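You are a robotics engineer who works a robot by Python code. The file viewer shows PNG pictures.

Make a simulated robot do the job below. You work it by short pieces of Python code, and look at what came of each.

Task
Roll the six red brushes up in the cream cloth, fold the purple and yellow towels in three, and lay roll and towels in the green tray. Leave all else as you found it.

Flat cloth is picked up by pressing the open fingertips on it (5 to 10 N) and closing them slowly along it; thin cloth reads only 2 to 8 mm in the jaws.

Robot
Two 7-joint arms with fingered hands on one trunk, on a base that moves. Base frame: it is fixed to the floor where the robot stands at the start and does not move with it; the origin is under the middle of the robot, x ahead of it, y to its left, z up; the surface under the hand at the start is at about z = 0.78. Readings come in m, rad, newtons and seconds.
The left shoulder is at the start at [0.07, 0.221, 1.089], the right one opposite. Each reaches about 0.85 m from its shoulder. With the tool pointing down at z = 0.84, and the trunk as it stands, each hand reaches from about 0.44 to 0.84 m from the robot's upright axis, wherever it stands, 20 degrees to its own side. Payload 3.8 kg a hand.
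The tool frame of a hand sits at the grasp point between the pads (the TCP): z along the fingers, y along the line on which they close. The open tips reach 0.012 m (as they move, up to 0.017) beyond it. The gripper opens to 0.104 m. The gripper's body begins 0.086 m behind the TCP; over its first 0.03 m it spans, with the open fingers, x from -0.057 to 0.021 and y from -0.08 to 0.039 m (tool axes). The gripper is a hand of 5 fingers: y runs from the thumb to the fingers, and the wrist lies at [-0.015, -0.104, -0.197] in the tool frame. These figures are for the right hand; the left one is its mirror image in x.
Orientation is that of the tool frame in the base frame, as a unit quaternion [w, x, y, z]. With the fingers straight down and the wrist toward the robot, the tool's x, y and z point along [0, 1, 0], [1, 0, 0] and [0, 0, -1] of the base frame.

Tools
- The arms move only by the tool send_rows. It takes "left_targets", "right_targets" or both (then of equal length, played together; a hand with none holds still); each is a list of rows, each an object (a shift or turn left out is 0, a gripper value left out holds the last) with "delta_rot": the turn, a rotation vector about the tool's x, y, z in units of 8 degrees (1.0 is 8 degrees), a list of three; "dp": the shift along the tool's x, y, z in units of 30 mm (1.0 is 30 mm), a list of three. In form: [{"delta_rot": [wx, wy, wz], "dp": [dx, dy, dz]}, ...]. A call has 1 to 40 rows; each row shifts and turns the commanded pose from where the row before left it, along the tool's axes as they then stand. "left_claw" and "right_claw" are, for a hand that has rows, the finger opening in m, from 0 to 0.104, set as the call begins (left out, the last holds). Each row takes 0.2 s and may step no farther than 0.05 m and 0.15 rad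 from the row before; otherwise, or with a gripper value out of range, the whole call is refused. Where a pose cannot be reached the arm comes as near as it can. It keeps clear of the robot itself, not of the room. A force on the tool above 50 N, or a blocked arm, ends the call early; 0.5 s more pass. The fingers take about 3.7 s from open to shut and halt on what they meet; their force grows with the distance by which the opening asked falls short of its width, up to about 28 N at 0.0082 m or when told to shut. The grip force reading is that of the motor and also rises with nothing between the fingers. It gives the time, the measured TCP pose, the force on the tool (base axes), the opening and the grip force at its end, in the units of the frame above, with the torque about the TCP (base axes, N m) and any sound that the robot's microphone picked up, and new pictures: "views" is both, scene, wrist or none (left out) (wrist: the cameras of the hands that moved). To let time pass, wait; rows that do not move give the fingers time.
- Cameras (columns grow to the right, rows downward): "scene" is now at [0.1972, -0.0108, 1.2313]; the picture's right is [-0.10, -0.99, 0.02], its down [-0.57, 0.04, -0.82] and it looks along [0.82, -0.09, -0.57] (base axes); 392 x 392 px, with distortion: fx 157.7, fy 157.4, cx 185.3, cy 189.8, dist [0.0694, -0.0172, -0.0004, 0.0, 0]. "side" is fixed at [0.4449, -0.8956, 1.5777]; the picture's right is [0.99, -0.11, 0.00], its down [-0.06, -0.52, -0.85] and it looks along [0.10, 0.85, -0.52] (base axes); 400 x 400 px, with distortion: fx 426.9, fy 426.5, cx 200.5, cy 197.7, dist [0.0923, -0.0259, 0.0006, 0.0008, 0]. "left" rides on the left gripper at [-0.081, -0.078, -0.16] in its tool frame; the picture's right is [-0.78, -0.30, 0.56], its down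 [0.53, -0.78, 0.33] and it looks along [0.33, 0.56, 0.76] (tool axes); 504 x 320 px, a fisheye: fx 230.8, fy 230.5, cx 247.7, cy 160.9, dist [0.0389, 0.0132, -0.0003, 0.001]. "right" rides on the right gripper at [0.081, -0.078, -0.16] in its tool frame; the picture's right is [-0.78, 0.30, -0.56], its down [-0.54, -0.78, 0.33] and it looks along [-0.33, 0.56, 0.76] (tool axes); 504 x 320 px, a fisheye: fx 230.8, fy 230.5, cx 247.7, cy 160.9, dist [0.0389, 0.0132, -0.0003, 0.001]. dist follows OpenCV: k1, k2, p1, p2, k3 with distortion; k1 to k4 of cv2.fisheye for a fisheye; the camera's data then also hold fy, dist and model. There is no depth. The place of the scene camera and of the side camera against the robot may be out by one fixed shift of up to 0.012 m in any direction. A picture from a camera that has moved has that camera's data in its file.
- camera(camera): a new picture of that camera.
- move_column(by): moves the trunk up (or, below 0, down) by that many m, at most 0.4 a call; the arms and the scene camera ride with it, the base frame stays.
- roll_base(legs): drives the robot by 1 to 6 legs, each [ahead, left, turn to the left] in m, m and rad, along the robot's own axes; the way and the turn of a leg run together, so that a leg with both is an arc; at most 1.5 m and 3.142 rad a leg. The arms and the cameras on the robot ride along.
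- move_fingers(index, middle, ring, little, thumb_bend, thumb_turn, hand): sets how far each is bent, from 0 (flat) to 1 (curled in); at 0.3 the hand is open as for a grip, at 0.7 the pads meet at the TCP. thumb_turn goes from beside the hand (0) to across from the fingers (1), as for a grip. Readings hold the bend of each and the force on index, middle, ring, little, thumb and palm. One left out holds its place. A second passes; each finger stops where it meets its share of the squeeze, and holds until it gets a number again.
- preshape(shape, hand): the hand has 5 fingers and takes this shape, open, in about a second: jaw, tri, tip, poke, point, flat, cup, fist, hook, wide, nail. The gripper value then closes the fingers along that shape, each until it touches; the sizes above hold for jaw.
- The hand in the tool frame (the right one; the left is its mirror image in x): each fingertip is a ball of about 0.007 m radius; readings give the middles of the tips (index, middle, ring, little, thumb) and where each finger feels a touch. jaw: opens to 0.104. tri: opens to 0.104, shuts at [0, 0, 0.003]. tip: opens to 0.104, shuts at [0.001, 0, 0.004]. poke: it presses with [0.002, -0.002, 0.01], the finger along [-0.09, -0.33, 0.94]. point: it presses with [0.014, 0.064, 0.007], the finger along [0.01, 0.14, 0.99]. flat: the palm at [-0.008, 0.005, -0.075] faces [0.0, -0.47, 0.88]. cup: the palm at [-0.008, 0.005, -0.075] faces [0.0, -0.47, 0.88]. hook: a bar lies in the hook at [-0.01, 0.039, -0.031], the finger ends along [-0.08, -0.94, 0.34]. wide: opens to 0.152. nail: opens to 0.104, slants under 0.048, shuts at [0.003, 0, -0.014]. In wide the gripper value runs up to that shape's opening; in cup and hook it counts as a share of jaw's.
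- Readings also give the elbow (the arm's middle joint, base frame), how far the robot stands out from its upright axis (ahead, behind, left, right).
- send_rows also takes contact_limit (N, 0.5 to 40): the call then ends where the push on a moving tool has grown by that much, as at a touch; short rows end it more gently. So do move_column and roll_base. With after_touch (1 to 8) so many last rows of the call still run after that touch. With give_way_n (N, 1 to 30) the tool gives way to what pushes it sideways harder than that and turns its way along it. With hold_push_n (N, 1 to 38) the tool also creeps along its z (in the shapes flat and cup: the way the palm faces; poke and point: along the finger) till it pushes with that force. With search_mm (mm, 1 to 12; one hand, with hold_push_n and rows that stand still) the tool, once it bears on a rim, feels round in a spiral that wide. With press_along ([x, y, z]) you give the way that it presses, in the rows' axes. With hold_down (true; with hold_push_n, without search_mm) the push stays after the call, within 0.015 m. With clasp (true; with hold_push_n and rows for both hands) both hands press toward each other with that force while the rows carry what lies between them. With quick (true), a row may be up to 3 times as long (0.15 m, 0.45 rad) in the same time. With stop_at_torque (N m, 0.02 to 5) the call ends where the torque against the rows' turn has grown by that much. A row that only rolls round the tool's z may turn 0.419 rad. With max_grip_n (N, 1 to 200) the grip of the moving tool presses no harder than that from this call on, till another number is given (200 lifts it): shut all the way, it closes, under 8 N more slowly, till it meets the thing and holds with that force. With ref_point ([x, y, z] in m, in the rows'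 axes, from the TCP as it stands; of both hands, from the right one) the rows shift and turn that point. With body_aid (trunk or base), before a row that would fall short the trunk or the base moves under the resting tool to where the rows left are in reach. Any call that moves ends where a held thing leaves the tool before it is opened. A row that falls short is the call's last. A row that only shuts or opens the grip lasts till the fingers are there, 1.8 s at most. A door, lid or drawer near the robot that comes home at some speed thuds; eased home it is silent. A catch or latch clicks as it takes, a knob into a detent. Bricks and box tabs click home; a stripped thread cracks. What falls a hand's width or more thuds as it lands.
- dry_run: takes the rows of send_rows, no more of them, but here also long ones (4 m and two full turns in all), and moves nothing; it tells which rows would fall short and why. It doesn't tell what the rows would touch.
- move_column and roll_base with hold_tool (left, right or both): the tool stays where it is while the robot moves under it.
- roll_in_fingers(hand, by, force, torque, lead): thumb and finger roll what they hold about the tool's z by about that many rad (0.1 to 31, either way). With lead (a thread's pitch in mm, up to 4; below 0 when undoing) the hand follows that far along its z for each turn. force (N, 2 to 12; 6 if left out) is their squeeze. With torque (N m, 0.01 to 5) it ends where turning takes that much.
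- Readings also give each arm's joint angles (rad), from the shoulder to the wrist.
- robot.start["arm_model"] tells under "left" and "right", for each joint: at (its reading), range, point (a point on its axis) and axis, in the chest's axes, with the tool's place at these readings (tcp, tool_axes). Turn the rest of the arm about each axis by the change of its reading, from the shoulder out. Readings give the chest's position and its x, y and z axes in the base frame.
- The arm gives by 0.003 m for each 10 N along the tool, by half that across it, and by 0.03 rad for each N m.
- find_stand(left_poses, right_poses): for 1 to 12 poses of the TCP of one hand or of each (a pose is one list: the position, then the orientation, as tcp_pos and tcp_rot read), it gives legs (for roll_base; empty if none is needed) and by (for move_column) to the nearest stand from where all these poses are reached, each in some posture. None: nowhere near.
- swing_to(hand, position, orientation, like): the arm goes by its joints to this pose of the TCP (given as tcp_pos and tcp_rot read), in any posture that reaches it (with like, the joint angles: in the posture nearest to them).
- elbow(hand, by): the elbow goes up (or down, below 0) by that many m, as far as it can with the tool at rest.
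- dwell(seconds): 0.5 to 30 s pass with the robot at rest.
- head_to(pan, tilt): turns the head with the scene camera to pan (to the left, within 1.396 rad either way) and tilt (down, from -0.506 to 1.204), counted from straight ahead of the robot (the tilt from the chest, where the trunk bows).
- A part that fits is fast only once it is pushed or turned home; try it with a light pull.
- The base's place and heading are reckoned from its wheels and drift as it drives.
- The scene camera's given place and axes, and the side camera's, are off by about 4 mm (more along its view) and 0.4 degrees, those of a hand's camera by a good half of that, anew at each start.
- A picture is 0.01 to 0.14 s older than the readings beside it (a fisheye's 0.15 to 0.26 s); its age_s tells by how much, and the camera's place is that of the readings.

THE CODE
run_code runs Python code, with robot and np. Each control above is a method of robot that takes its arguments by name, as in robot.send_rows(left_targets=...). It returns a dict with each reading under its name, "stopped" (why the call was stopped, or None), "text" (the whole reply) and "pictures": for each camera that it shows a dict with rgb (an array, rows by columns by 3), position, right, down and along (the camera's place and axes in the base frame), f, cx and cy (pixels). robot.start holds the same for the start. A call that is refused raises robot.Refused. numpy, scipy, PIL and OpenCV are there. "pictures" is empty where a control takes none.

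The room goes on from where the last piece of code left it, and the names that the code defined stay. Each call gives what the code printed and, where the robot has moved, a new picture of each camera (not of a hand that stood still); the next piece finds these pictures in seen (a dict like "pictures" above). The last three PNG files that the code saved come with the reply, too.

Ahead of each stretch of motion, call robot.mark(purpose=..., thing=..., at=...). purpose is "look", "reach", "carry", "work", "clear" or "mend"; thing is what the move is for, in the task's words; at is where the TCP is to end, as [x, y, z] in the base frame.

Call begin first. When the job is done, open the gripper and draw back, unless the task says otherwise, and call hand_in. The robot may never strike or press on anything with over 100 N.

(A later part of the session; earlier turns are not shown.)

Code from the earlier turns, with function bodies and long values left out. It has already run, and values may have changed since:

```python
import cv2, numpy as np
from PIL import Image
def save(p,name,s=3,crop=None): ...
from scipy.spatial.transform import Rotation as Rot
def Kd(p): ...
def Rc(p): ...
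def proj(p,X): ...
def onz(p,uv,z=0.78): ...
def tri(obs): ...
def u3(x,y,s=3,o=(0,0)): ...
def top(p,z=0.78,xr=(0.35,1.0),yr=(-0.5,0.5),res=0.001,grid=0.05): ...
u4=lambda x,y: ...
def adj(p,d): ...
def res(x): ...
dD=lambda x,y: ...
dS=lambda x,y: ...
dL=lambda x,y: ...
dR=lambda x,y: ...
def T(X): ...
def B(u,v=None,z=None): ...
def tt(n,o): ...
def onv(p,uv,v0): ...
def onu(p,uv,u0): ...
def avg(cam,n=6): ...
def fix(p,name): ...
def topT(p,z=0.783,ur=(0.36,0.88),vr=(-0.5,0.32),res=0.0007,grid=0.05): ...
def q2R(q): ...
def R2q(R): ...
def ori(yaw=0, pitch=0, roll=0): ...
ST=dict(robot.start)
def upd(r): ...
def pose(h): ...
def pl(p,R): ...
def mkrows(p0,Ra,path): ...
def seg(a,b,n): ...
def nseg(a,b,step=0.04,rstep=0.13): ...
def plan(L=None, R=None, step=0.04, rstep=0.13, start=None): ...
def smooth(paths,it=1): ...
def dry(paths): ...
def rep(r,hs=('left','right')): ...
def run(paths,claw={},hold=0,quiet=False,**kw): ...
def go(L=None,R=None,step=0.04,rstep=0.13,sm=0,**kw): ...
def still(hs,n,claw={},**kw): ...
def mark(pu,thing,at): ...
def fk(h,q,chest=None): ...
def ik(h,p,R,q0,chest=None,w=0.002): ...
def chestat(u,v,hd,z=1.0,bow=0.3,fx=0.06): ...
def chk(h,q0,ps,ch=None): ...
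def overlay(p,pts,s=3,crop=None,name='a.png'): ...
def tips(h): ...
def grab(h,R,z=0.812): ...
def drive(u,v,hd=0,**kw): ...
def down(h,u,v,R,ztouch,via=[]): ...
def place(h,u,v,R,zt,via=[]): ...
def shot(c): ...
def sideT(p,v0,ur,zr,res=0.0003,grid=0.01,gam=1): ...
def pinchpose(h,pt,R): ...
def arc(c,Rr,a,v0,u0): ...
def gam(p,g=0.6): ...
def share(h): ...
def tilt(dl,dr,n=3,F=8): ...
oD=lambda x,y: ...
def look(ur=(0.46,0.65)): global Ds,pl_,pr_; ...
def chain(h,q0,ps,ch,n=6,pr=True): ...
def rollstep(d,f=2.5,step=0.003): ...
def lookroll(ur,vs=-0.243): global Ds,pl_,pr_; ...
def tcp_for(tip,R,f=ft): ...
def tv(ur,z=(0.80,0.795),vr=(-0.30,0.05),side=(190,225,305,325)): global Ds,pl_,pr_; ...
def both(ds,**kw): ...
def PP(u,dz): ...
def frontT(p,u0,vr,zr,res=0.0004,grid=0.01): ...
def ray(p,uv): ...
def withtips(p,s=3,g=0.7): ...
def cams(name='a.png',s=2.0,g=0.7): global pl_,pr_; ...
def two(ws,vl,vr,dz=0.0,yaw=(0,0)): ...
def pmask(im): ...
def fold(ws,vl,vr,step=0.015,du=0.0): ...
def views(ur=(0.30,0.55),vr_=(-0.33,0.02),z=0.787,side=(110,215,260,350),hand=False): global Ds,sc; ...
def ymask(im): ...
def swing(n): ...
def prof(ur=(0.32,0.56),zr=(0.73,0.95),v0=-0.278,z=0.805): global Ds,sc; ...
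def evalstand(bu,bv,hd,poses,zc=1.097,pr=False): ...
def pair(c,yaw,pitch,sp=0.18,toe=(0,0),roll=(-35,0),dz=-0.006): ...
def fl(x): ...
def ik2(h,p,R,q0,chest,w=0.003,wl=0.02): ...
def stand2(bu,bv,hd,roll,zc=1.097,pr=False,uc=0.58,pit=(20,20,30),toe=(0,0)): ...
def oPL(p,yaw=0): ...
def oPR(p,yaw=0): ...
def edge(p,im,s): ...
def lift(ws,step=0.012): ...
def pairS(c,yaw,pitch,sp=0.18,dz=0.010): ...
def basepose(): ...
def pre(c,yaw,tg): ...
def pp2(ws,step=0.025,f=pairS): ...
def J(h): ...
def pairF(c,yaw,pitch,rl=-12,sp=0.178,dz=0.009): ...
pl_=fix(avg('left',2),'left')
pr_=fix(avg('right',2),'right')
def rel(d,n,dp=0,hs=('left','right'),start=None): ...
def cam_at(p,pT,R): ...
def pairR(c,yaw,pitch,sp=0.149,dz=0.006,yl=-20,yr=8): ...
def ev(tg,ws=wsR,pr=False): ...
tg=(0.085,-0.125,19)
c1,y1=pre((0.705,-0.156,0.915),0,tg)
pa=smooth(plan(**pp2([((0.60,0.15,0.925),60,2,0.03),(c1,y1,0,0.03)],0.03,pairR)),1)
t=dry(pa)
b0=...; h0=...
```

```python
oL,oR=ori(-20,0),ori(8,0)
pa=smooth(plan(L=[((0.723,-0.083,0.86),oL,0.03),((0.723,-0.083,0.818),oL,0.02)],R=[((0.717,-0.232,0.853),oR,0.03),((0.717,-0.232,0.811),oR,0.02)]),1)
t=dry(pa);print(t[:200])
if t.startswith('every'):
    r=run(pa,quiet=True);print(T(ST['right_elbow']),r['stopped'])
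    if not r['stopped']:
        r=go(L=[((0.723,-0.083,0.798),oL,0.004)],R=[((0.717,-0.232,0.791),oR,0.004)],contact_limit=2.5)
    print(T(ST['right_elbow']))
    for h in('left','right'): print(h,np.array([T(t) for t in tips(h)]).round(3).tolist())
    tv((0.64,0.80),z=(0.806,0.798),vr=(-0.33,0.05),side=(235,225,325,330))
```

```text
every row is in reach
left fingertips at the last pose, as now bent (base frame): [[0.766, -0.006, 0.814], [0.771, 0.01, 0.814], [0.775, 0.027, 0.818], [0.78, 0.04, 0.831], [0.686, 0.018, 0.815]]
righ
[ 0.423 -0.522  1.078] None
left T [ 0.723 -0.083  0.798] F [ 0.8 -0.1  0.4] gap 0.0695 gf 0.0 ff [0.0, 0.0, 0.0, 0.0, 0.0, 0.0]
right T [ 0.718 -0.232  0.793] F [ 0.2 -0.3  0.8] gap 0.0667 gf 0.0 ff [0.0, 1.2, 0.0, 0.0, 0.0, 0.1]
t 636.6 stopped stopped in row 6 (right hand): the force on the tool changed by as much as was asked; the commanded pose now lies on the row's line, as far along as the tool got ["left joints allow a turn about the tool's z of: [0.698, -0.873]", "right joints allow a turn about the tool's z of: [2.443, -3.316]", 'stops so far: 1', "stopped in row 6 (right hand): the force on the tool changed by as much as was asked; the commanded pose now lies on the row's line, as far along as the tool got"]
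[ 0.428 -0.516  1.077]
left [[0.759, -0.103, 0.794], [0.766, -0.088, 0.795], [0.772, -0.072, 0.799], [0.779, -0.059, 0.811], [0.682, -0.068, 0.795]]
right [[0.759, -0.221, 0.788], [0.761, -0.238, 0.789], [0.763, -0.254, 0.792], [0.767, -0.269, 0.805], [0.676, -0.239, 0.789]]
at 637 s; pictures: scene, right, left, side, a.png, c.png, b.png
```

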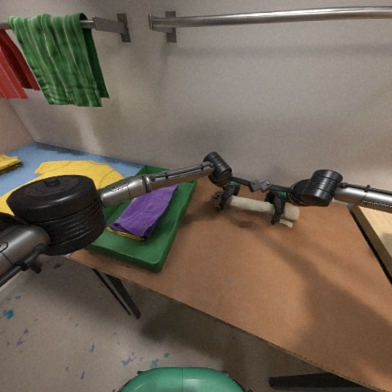

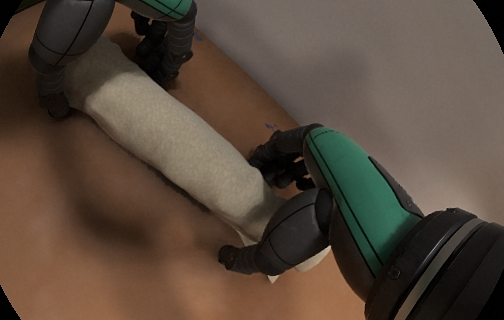

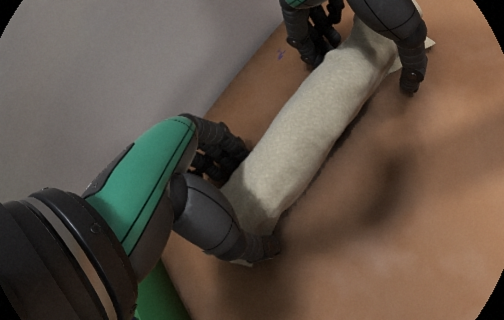

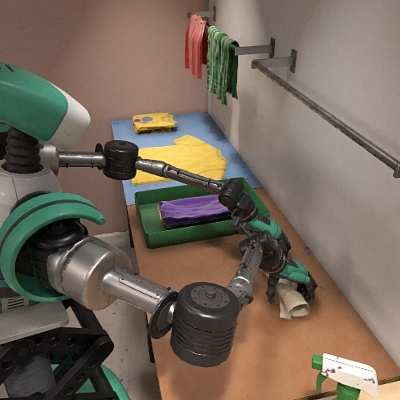

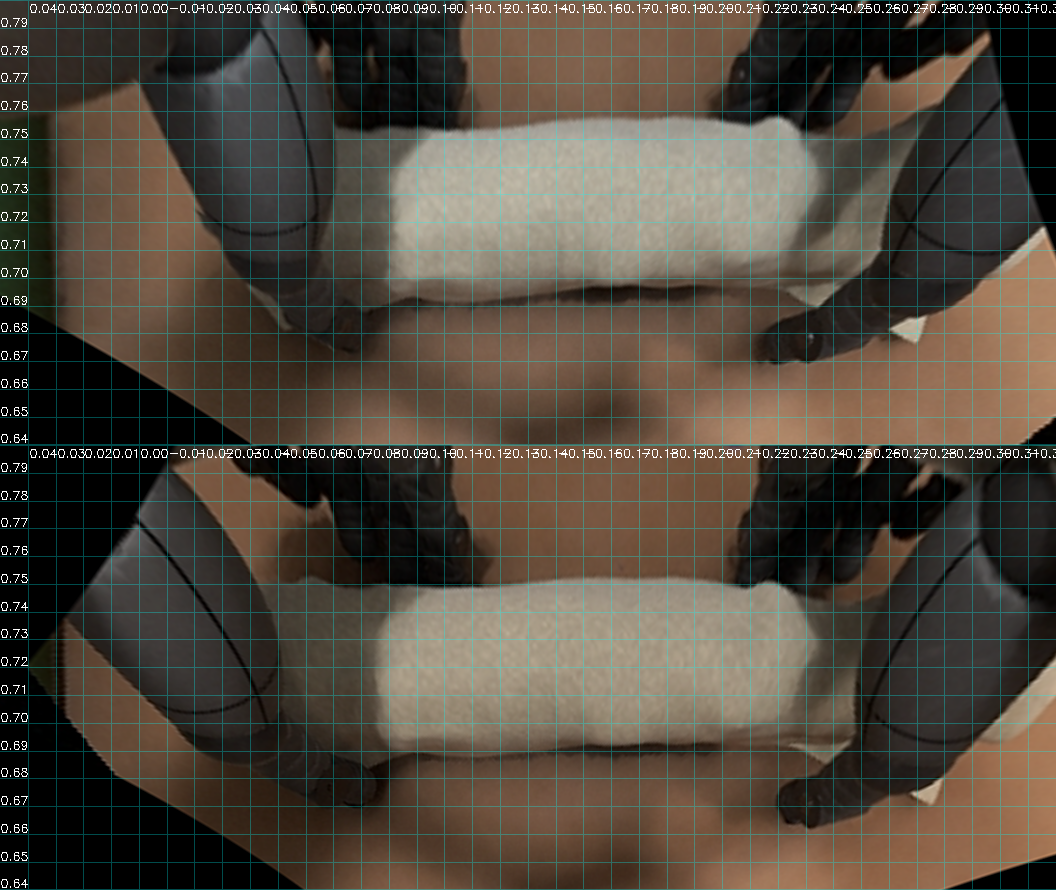

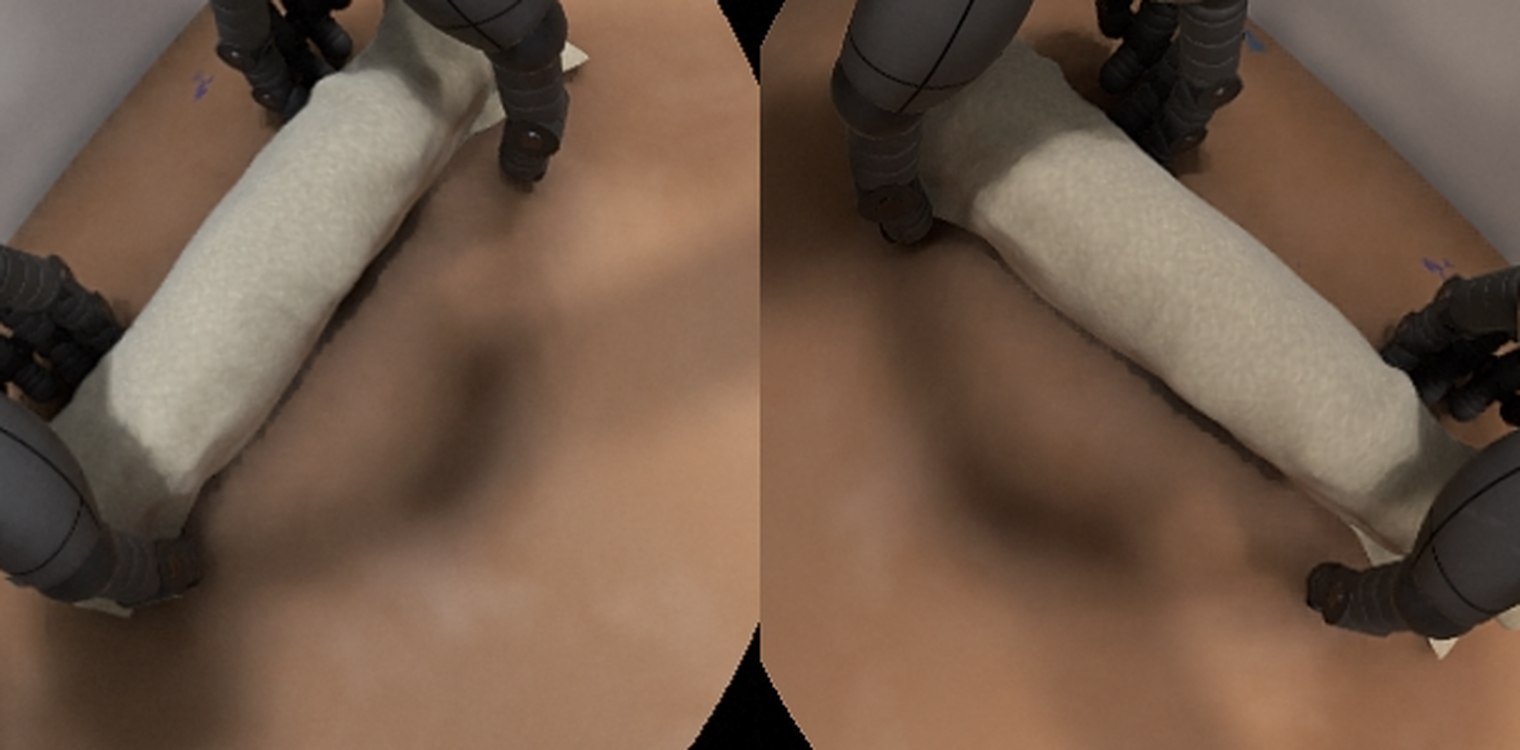

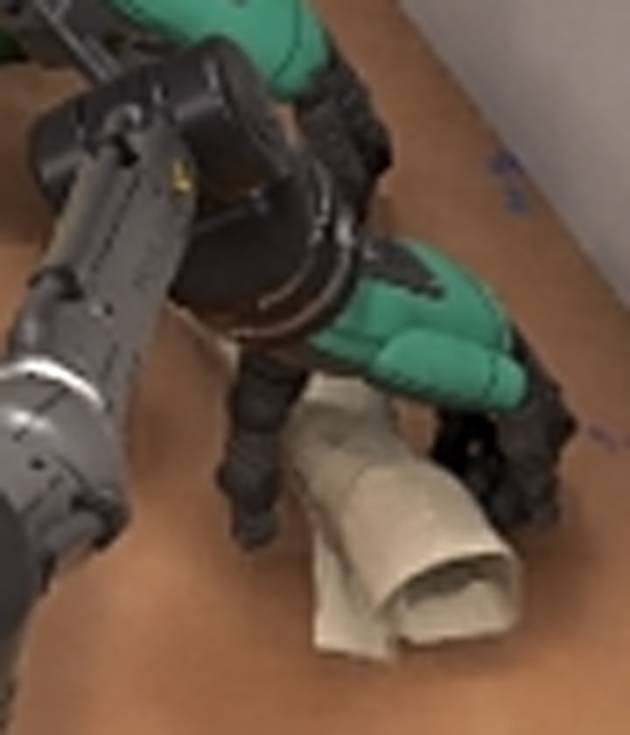

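```python
r=still(['left','right'],14,claw={'left':0.016,'right':0.016},hold_push_n=2,max_grip_n=11)
for h in('left','right'): print(h,np.array([T(t) for t in tips(h)]).round(3).tolist())
tv((0.64,0.80),z=(0.806,0.798),vr=(-0.33,0.05),side=(235,225,325,330))
```

```text
left T [ 0.723 -0.083  0.798] F [ 2.  -0.3  1.1] gap 0.0161 gf 0.3 ff [2.0, 0.3, 0.0, 0.1, 2.3, 0.0]
right T [ 0.717 -0.232  0.793] F [-0.5 -0.4  1.2] gap 0.0196 gf 10.8 ff [2.4, 1.7, 0.6, 0.0, 6.7, 0.0]
t 641.1 stopped None ["left joints allow a turn about the tool's z of: [0.698, -0.873]", "right joints allow a turn about the tool's z of: [2.443, -3.316]", 'stops so far: 1']
left [[0.738, -0.094, 0.793], [0.737, -0.076, 0.793], [0.738, -0.058, 0.798], [0.746, -0.045, 0.81], [0.7, -0.076, 0.796]]
right [[0.732, -0.223, 0.788], [0.731, -0.24, 0.789], [0.733, -0.257, 0.792], [0.736, -0.272, 0.805], [0.698, -0.233, 0.791]]
at 641 s; pictures: scene, right, left, side, a.png, c.png, b.png
```

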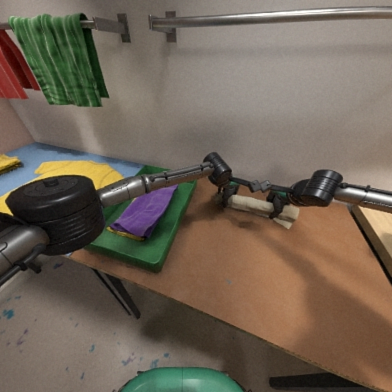

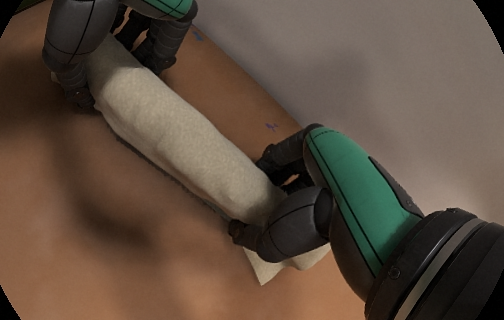

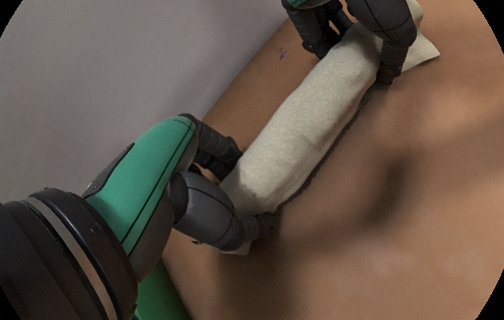

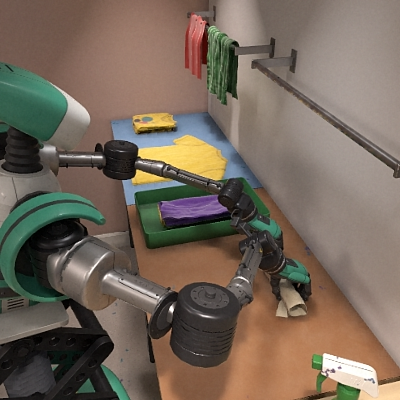

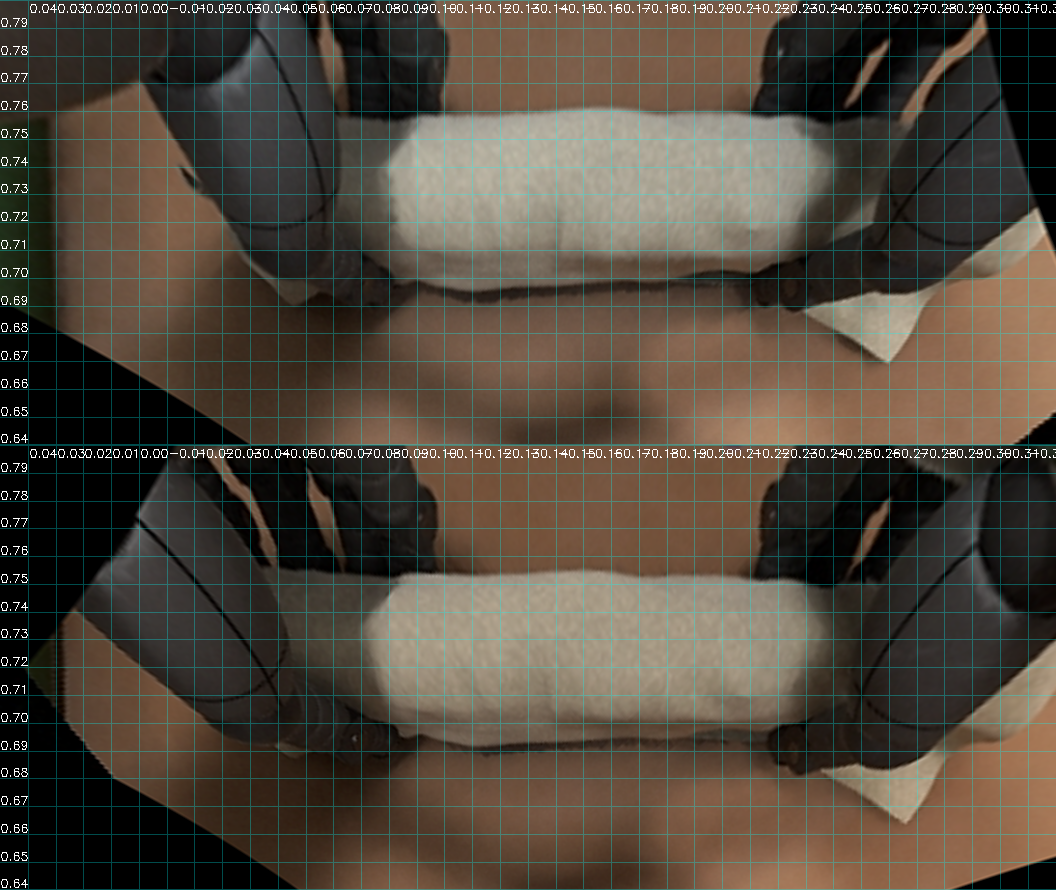

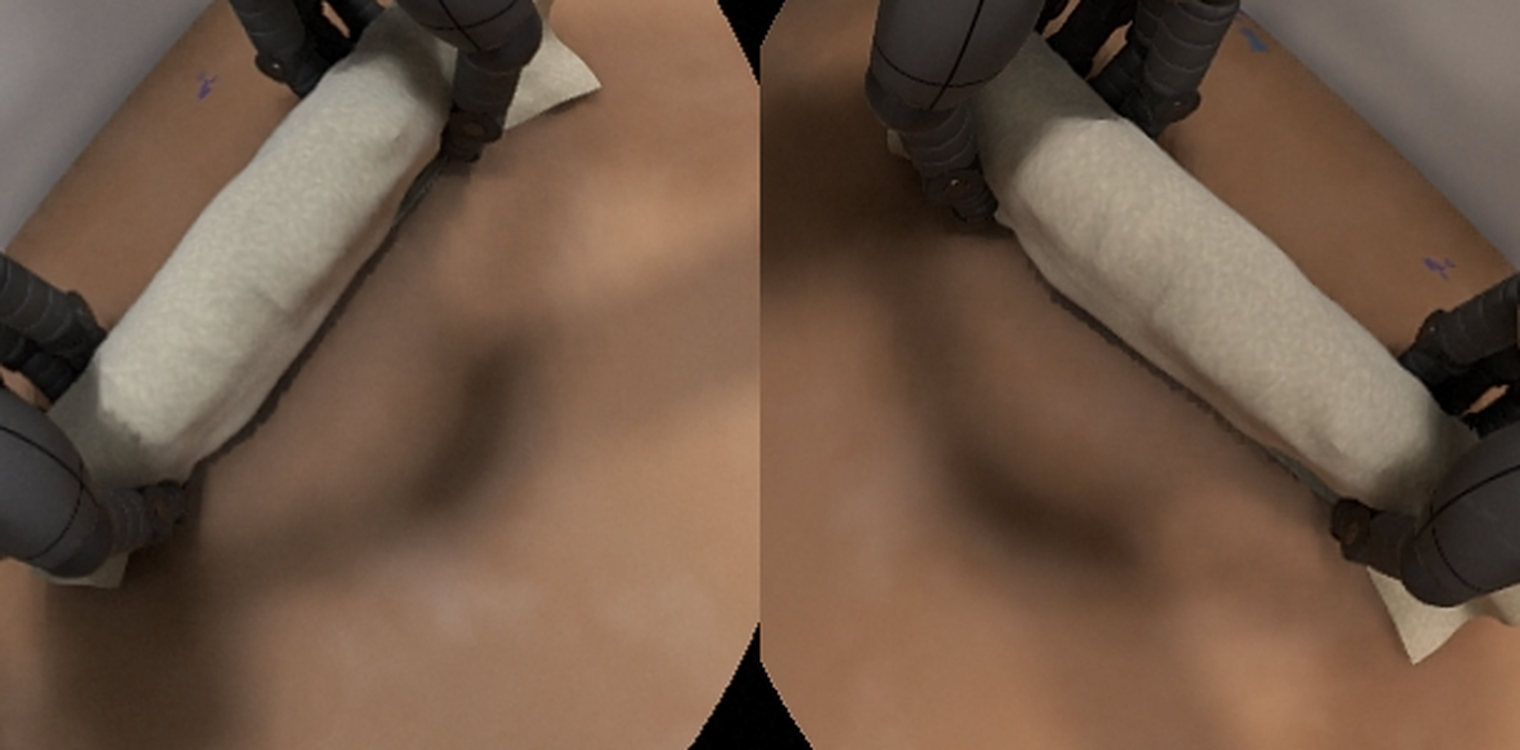

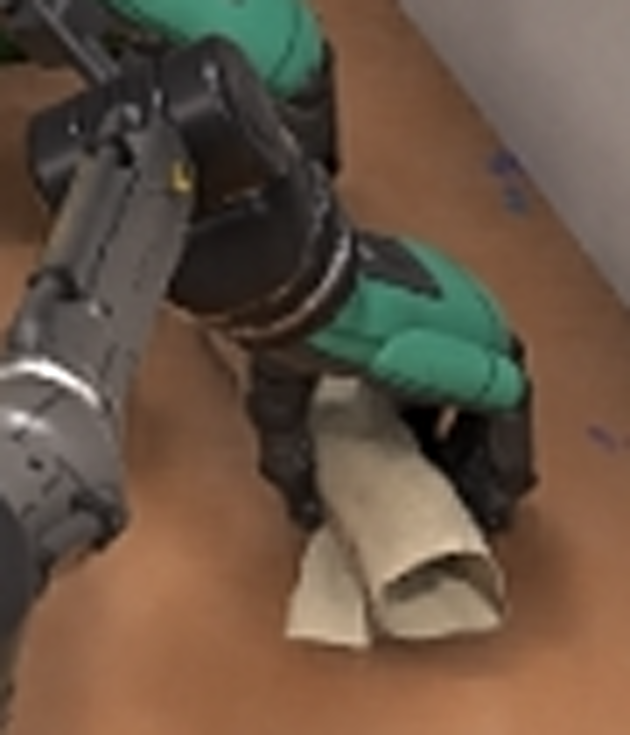

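```python
mark('carry','the roll',(0.525,0.09,0.815))
r=still(['left','right'],3,claw={'left':0.011,'right':0.014},max_grip_n=10)
if not r['stopped']:
    pa=rel((0,0,0.015),3)
    pb=rel((-0.008,0.005,0.045),4,start={h:pa[h][-1] for h in pa})
    r=run({h:pa[h]+pb[h] for h in pa})
for h in('left','right'): print(h,np.array([T(t) for t in tips(h)]).round(3).tolist())
tv((0.64,0.80),z=(0.866,0.858),vr=(-0.33,0.05),side=(235,210,325,315))
ps=fix(avg('scene',4),'scene');save(gam(ps,0.6),'a.png',10,(200,165,320,235))
```

```text
left T [ 0.723 -0.083  0.798] F [1.6 0.6 0.8] gap 0.015 gf 9.9 ff [4.7, 1.9, 0.1, 0.0, 6.9, 0.0]
right T [ 0.717 -0.232  0.792] F [-0.2 -0.8  1. ] gap 0.0182 gf 9.7 ff [3.7, 0.3, 0.3, 0.1, 3.8, 0.1]
t 642.1 stopped None ["left joints allow a turn about the tool's z of: [0.698, -0.873]", "right joints allow a turn about the tool's z of: [2.443, -3.316]", 'stops so far: 1']
left T [ 0.715 -0.078  0.858] F [ 1.5 -0.2 -0.1] gap 0.0145 gf 9.7 ff [2.9, 1.5, 0.1, 0.0, 7.0, 0.0]
right T [ 0.709 -0.228  0.852] F [-0.8 -0.3 -0.6] gap 0.015 gf 4.0 ff [1.8, 0.0, 0.0, 0.0, 2.5, 0.0]
t 644.1 stopped None ["left joints allow a turn about the tool's z of: [0.873, -1.047]", "right joints allow a turn about the tool's z of: [2.269, -3.491]", 'stops so far: 1']
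left [[0.728, -0.088, 0.853], [0.729, -0.071, 0.853], [0.729, -0.053, 0.858], [0.738, -0.04, 0.869], [0.698, -0.075, 0.855]]
right [[0.722, -0.22, 0.849], [0.721, -0.237, 0.849], [0.724, -0.255, 0.852], [0.725, -0.268, 0.865], [0.693, -0.229, 0.849]]
at 644 s; pictures: scene, right, left, side, c.png, b.png, a.png
```

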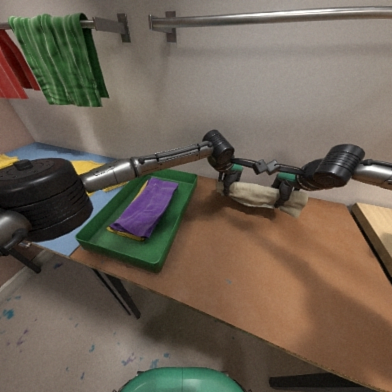

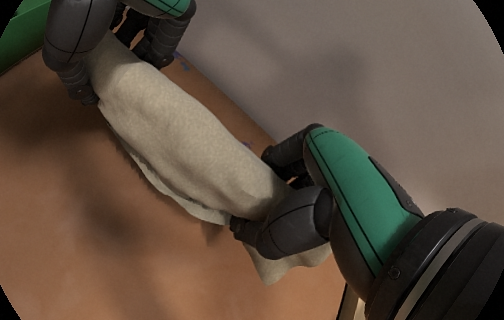

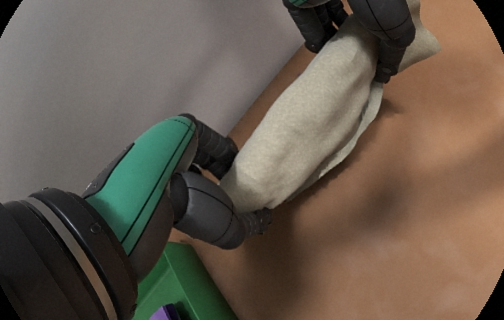

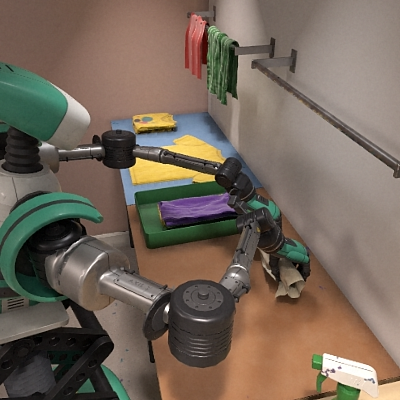

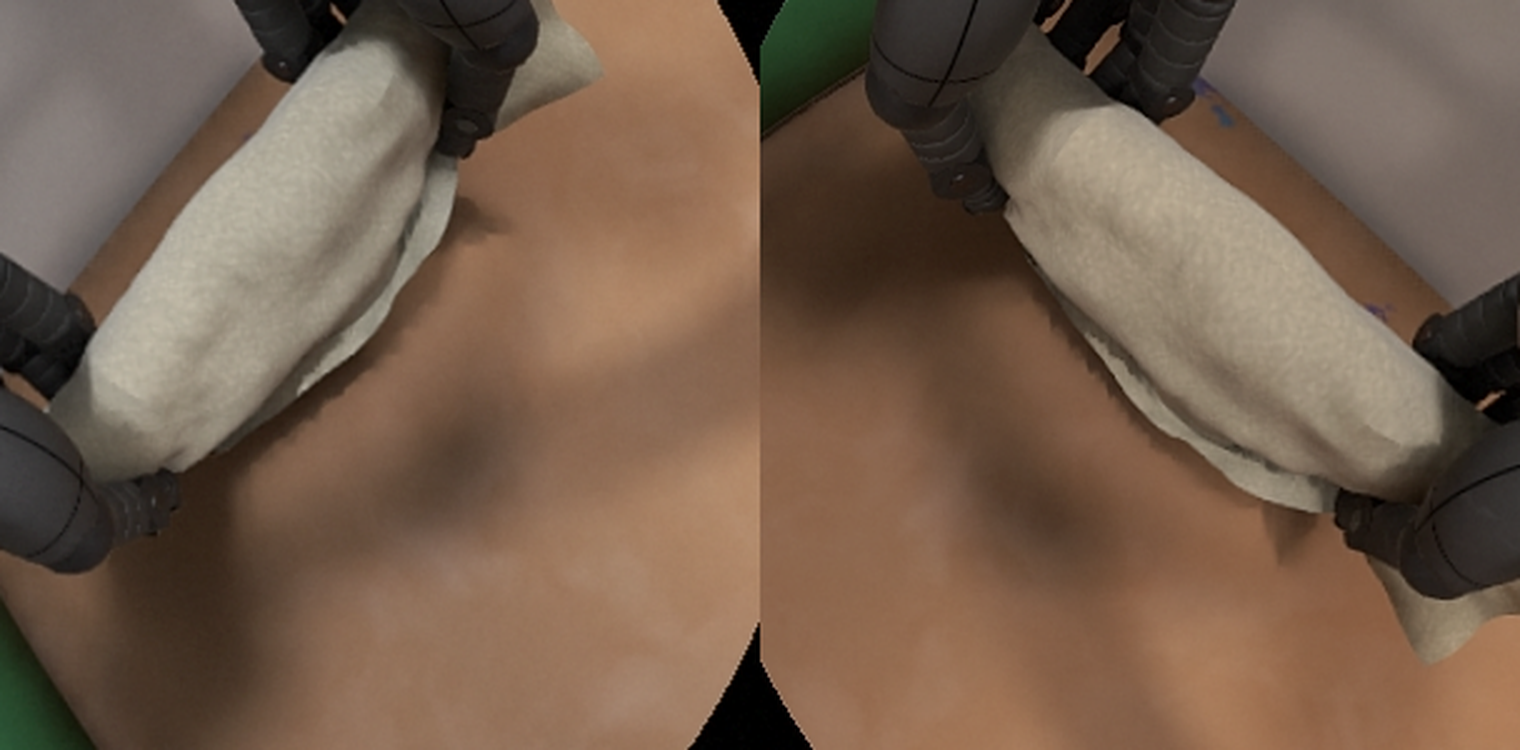

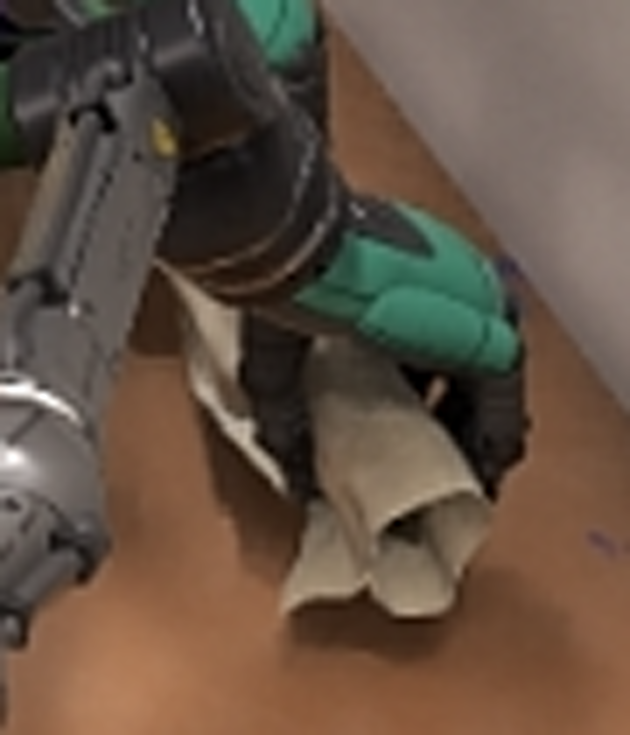

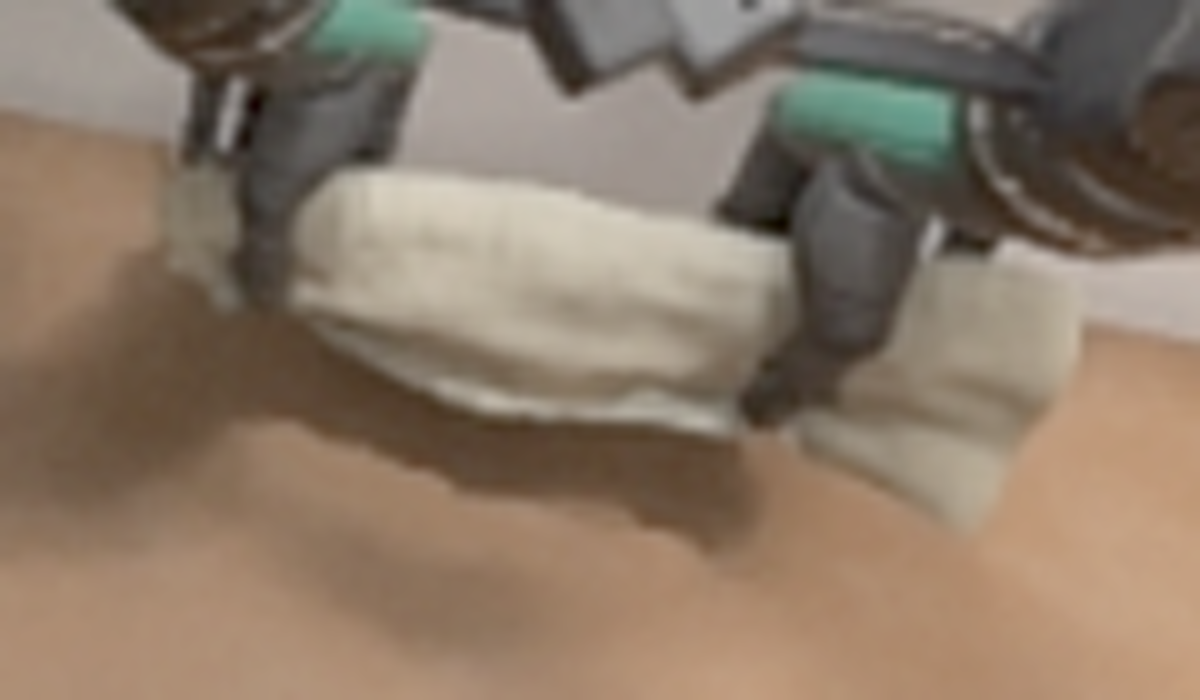

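```python
G0={h:(T(pose(h)[0]),pose(h)[1]) for h in('left','right')};C0=(G0['left'][0]+G0['right'][0])/2;print(C0)
def pairG(c,yaw,pitch):
    Rz=Rot.from_rotvec([0,0,np.radians(yaw)]);Rp=ori(yaw,pitch)*ori(yaw,0).inv()
    return tuple((np.array(c)+Rz.apply(G0[h][0]-C0),Rp*Rz*G0[h][1]) for h in('left','right'))
pa=smooth(plan(rstep=0.09,**pp2([((0.70,-0.125,0.885),10,0,0.02),((0.65,-0.01,0.897),50,0),((0.605,0.085,0.893),82,0),((0.598,0.105,0.88),90,-3,0.015)],0.025,pairG)),1)
t=dry(pa);print(len(pa['left']),t[:300])
if t.startswith('every'):
    r=run(pa,claw={'left':0.009,'right':0.009},max_grip_n=9,hold=1)
    for h in('left','right'): print(h,np.array([T(t) for t in tips(h)]).round(3).tolist(),J(h))
    cams('a.png',2,0.7);ps=fix(avg('scene',4),'scene');save(gam(ps,0.6),'b.png',7,(70,145,230,285))
    ims=[topT(gam(q,0.8),z,(0.40,0.80),(0.0,0.30),0.0006,0.02) for q,z in ((pl_,0.85),(pr_,0.841))]
    Image.fromarray(np.hstack(ims)).save('c.png')
```

```text
[ 0.712 -0.153  0.855]
21 every row is in reach
left fingertips at the last pose, as now bent (base frame): [[0.514, 0.189, 0.877], [0.497, 0.186, 0.878], [0.479, 0.185, 0.882], [0.465, 0.192, 0.894], [0.504, 0.156, 0.882]]
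right fingertips at the last pose, as now bent (base frame): [[0.645, 0.199, 0.874], [0.663, 0.199, 0.
left T [0.524 0.109 0.883] F [ 3.   0.1 -0.1] gap 0.0133 gf 9.1 ff [3.9, 2.0, 0.1, 0.0, 6.4, 0.0]
right T [0.673 0.103 0.878] F [-2.  -0.7 -0.7] gap 0.0087 gf 1.0 ff [2.6, 0.1, 0.0, 0.0, 2.3, 0.0]
t 649.1 stopped None ["left joints allow a turn about the tool's z of: [4.887, -1.396]", "right joints allow a turn about the tool's z of: [2.269, -0.349]", 'stops so far: 1']
left [[0.535, 0.122, 0.878], [0.517, 0.122, 0.878], [0.499, 0.123, 0.883], [0.487, 0.132, 0.894], [0.521, 0.092, 0.882]] [ 1.97  0.47 -1.77  1.91  1.24 -1.81  2.3 ]
right [[0.665, 0.113, 0.873], [0.682, 0.112, 0.874], [0.699, 0.116, 0.878], [0.714, 0.117, 0.89], [0.673, 0.087, 0.876]] [ 1.74  0.26 -1.51  0.98  1.9  -1.12 -0.75]
at 649 s; pictures: scene, right, left, side, a.png, b.png, c.png
```

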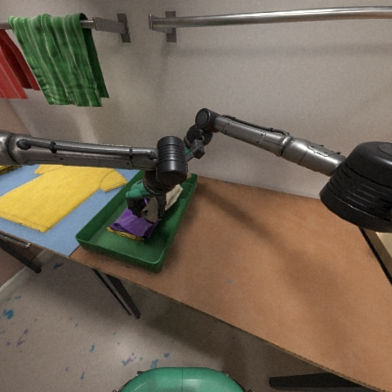

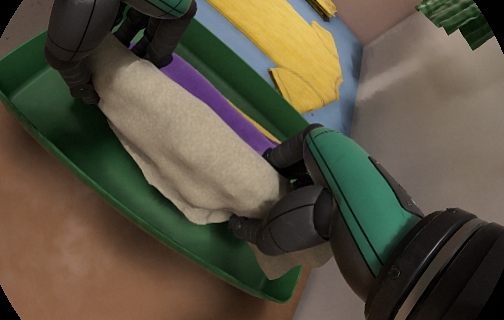

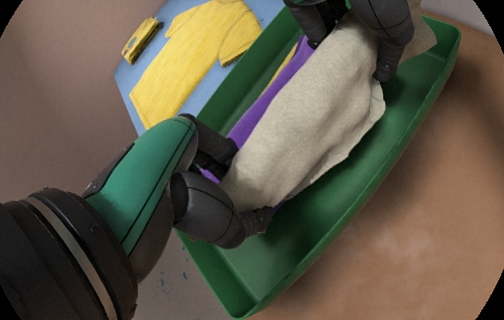

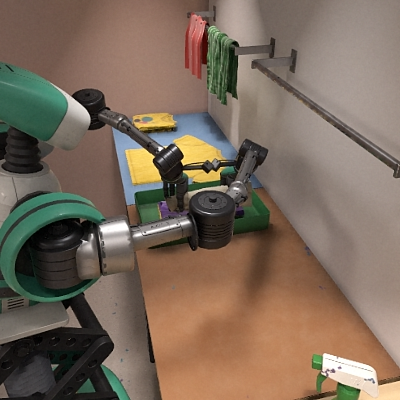

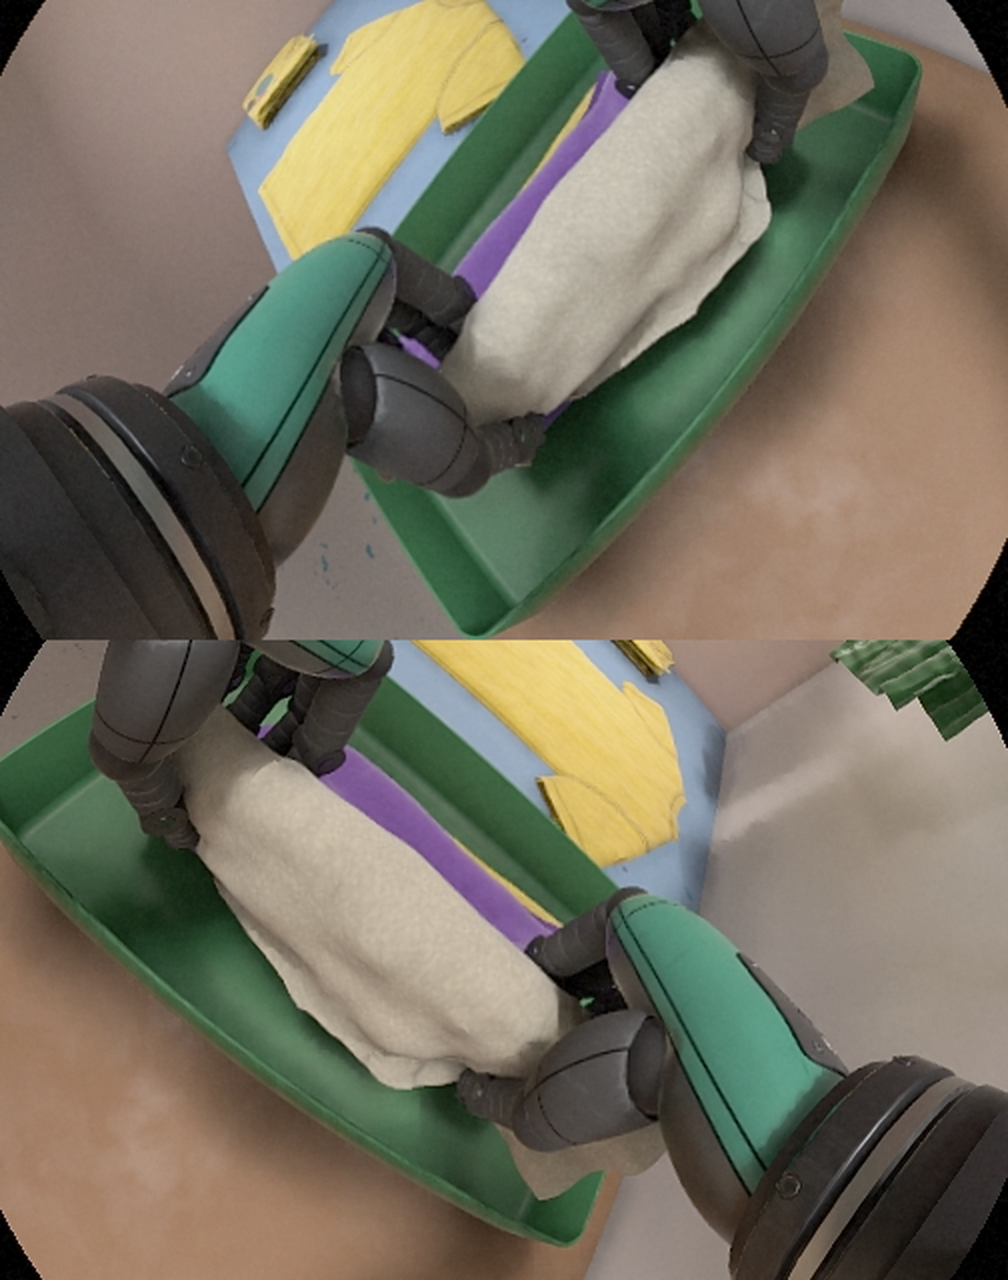

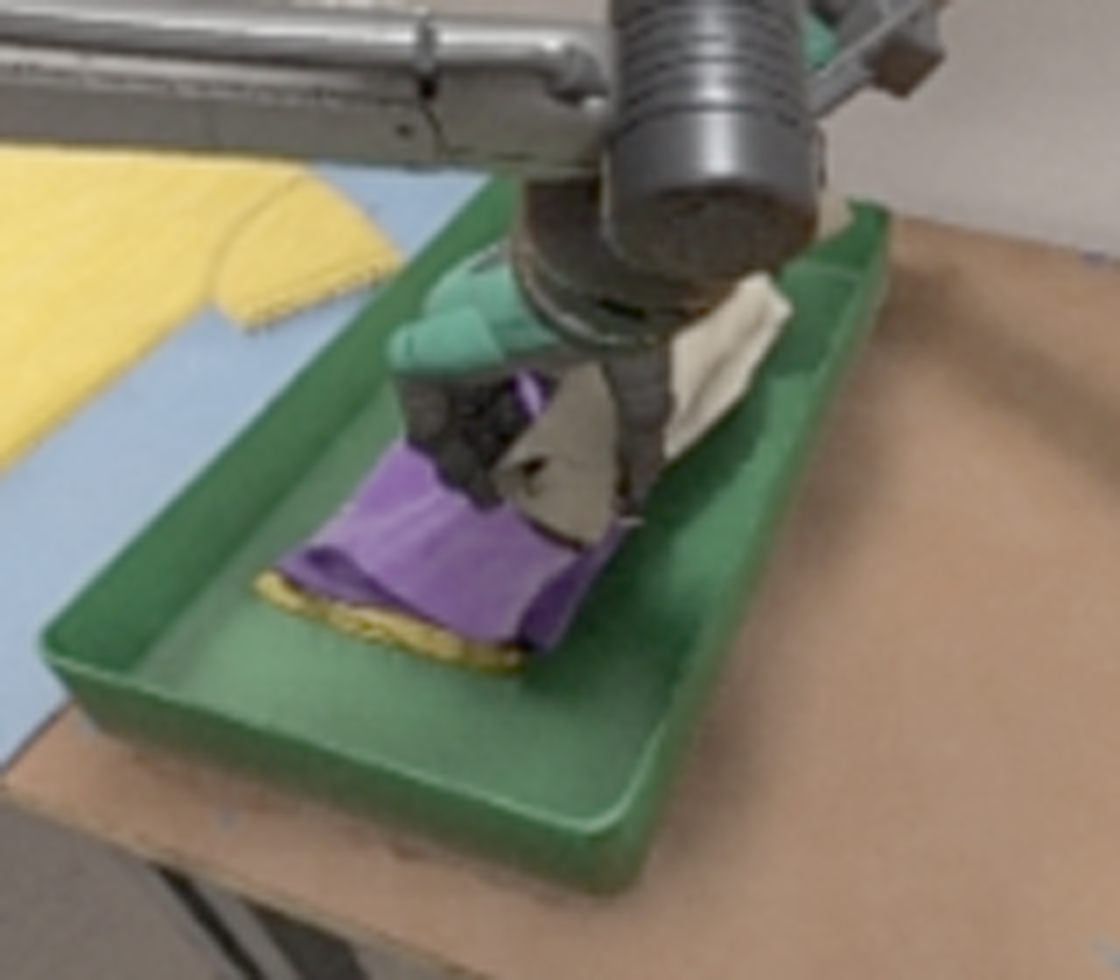

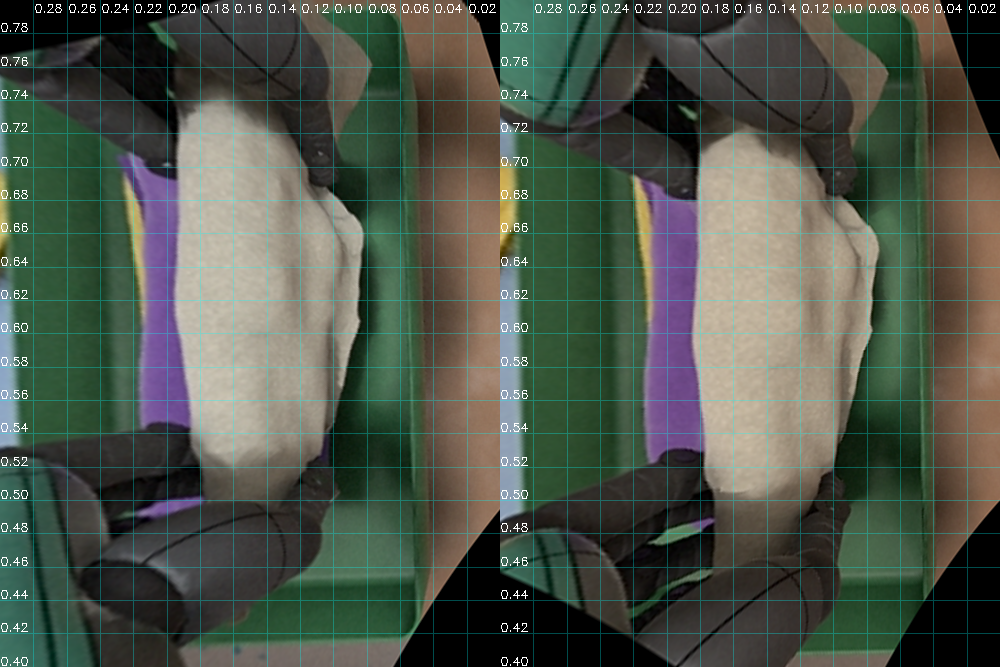

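```python
pa=smooth(plan(**pp2([((0.598,0.104,0.845),89,6,0.012),((0.598,0.099,0.824),88.5,4,0.007),((0.598,0.089,0.808),88,-8,0.005)],0.02,pairG)),1)
t=dry(pa);print(len(pa['left']),t[:300])
if t.startswith('every'):
    r=run(pa,contact_limit=4,hold=1)
    for h in('left','right'): print(h,np.array([T(t) for t in tips(h)]).round(3).tolist(),J(h))
    cams('a.png',2,0.7);ps=fix(avg('scene',4),'scene');save(gam(ps,0.6),'b.png',7,(70,145,230,285))
```

```text
11 every row is in reach
left fingertips at the last pose, as now bent (base frame): [[0.516, 0.173, 0.804], [0.498, 0.172, 0.805], [0.481, 0.172, 0.808], [0.467, 0.18, 0.819], [0.505, 0.143, 0.811]]
right fingertips at the last pose, as now bent (base frame): [[0.648, 0.178, 0.8], [0.666, 0.177, 0.8],
left T [0.523 0.096 0.814] F [ 1.6 -0.6  0.5] gap 0.0133 gf 8.5 ff [4.3, 2.0, 0.0, 0.0, 6.7, 0.1]
right T [0.673 0.085 0.809] F [-1.2 -0.6 -0.6] gap 0.0076 gf 0.4 ff [3.0, 0.0, 0.1, 0.0, 2.5, 0.1]
t 653.0 stopped stopped in row 12 (right hand): the force on the tool changed by as much as was asked; the commanded pose now lies on the row's line, as far along as the tool got ["left joints allow a turn about the tool's z of: [1.571, -0.873]", "right joints allow a turn about the tool's z of: [2.443, -0.349]", 'stops so far: 1', "stopped in row 12 (right hand): the force on the tool changed by as much as was asked; the commanded pose now lies on the row's line, as far along as the tool got"]
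left [[0.535, 0.107, 0.807], [0.516, 0.109, 0.808], [0.499, 0.111, 0.813], [0.487, 0.121, 0.823], [0.52, 0.079, 0.814]] [ 1.95  0.43 -1.94  1.9   1.2  -1.61  2.37]
right [[0.665, 0.096, 0.803], [0.682, 0.094, 0.804], [0.7, 0.098, 0.808], [0.714, 0.097, 0.821], [0.673, 0.07, 0.807]] [ 1.64  0.28 -1.56  1.    1.82 -1.05 -0.72]
at 653 s; pictures: scene, right, left, side, a.png, b.png
```

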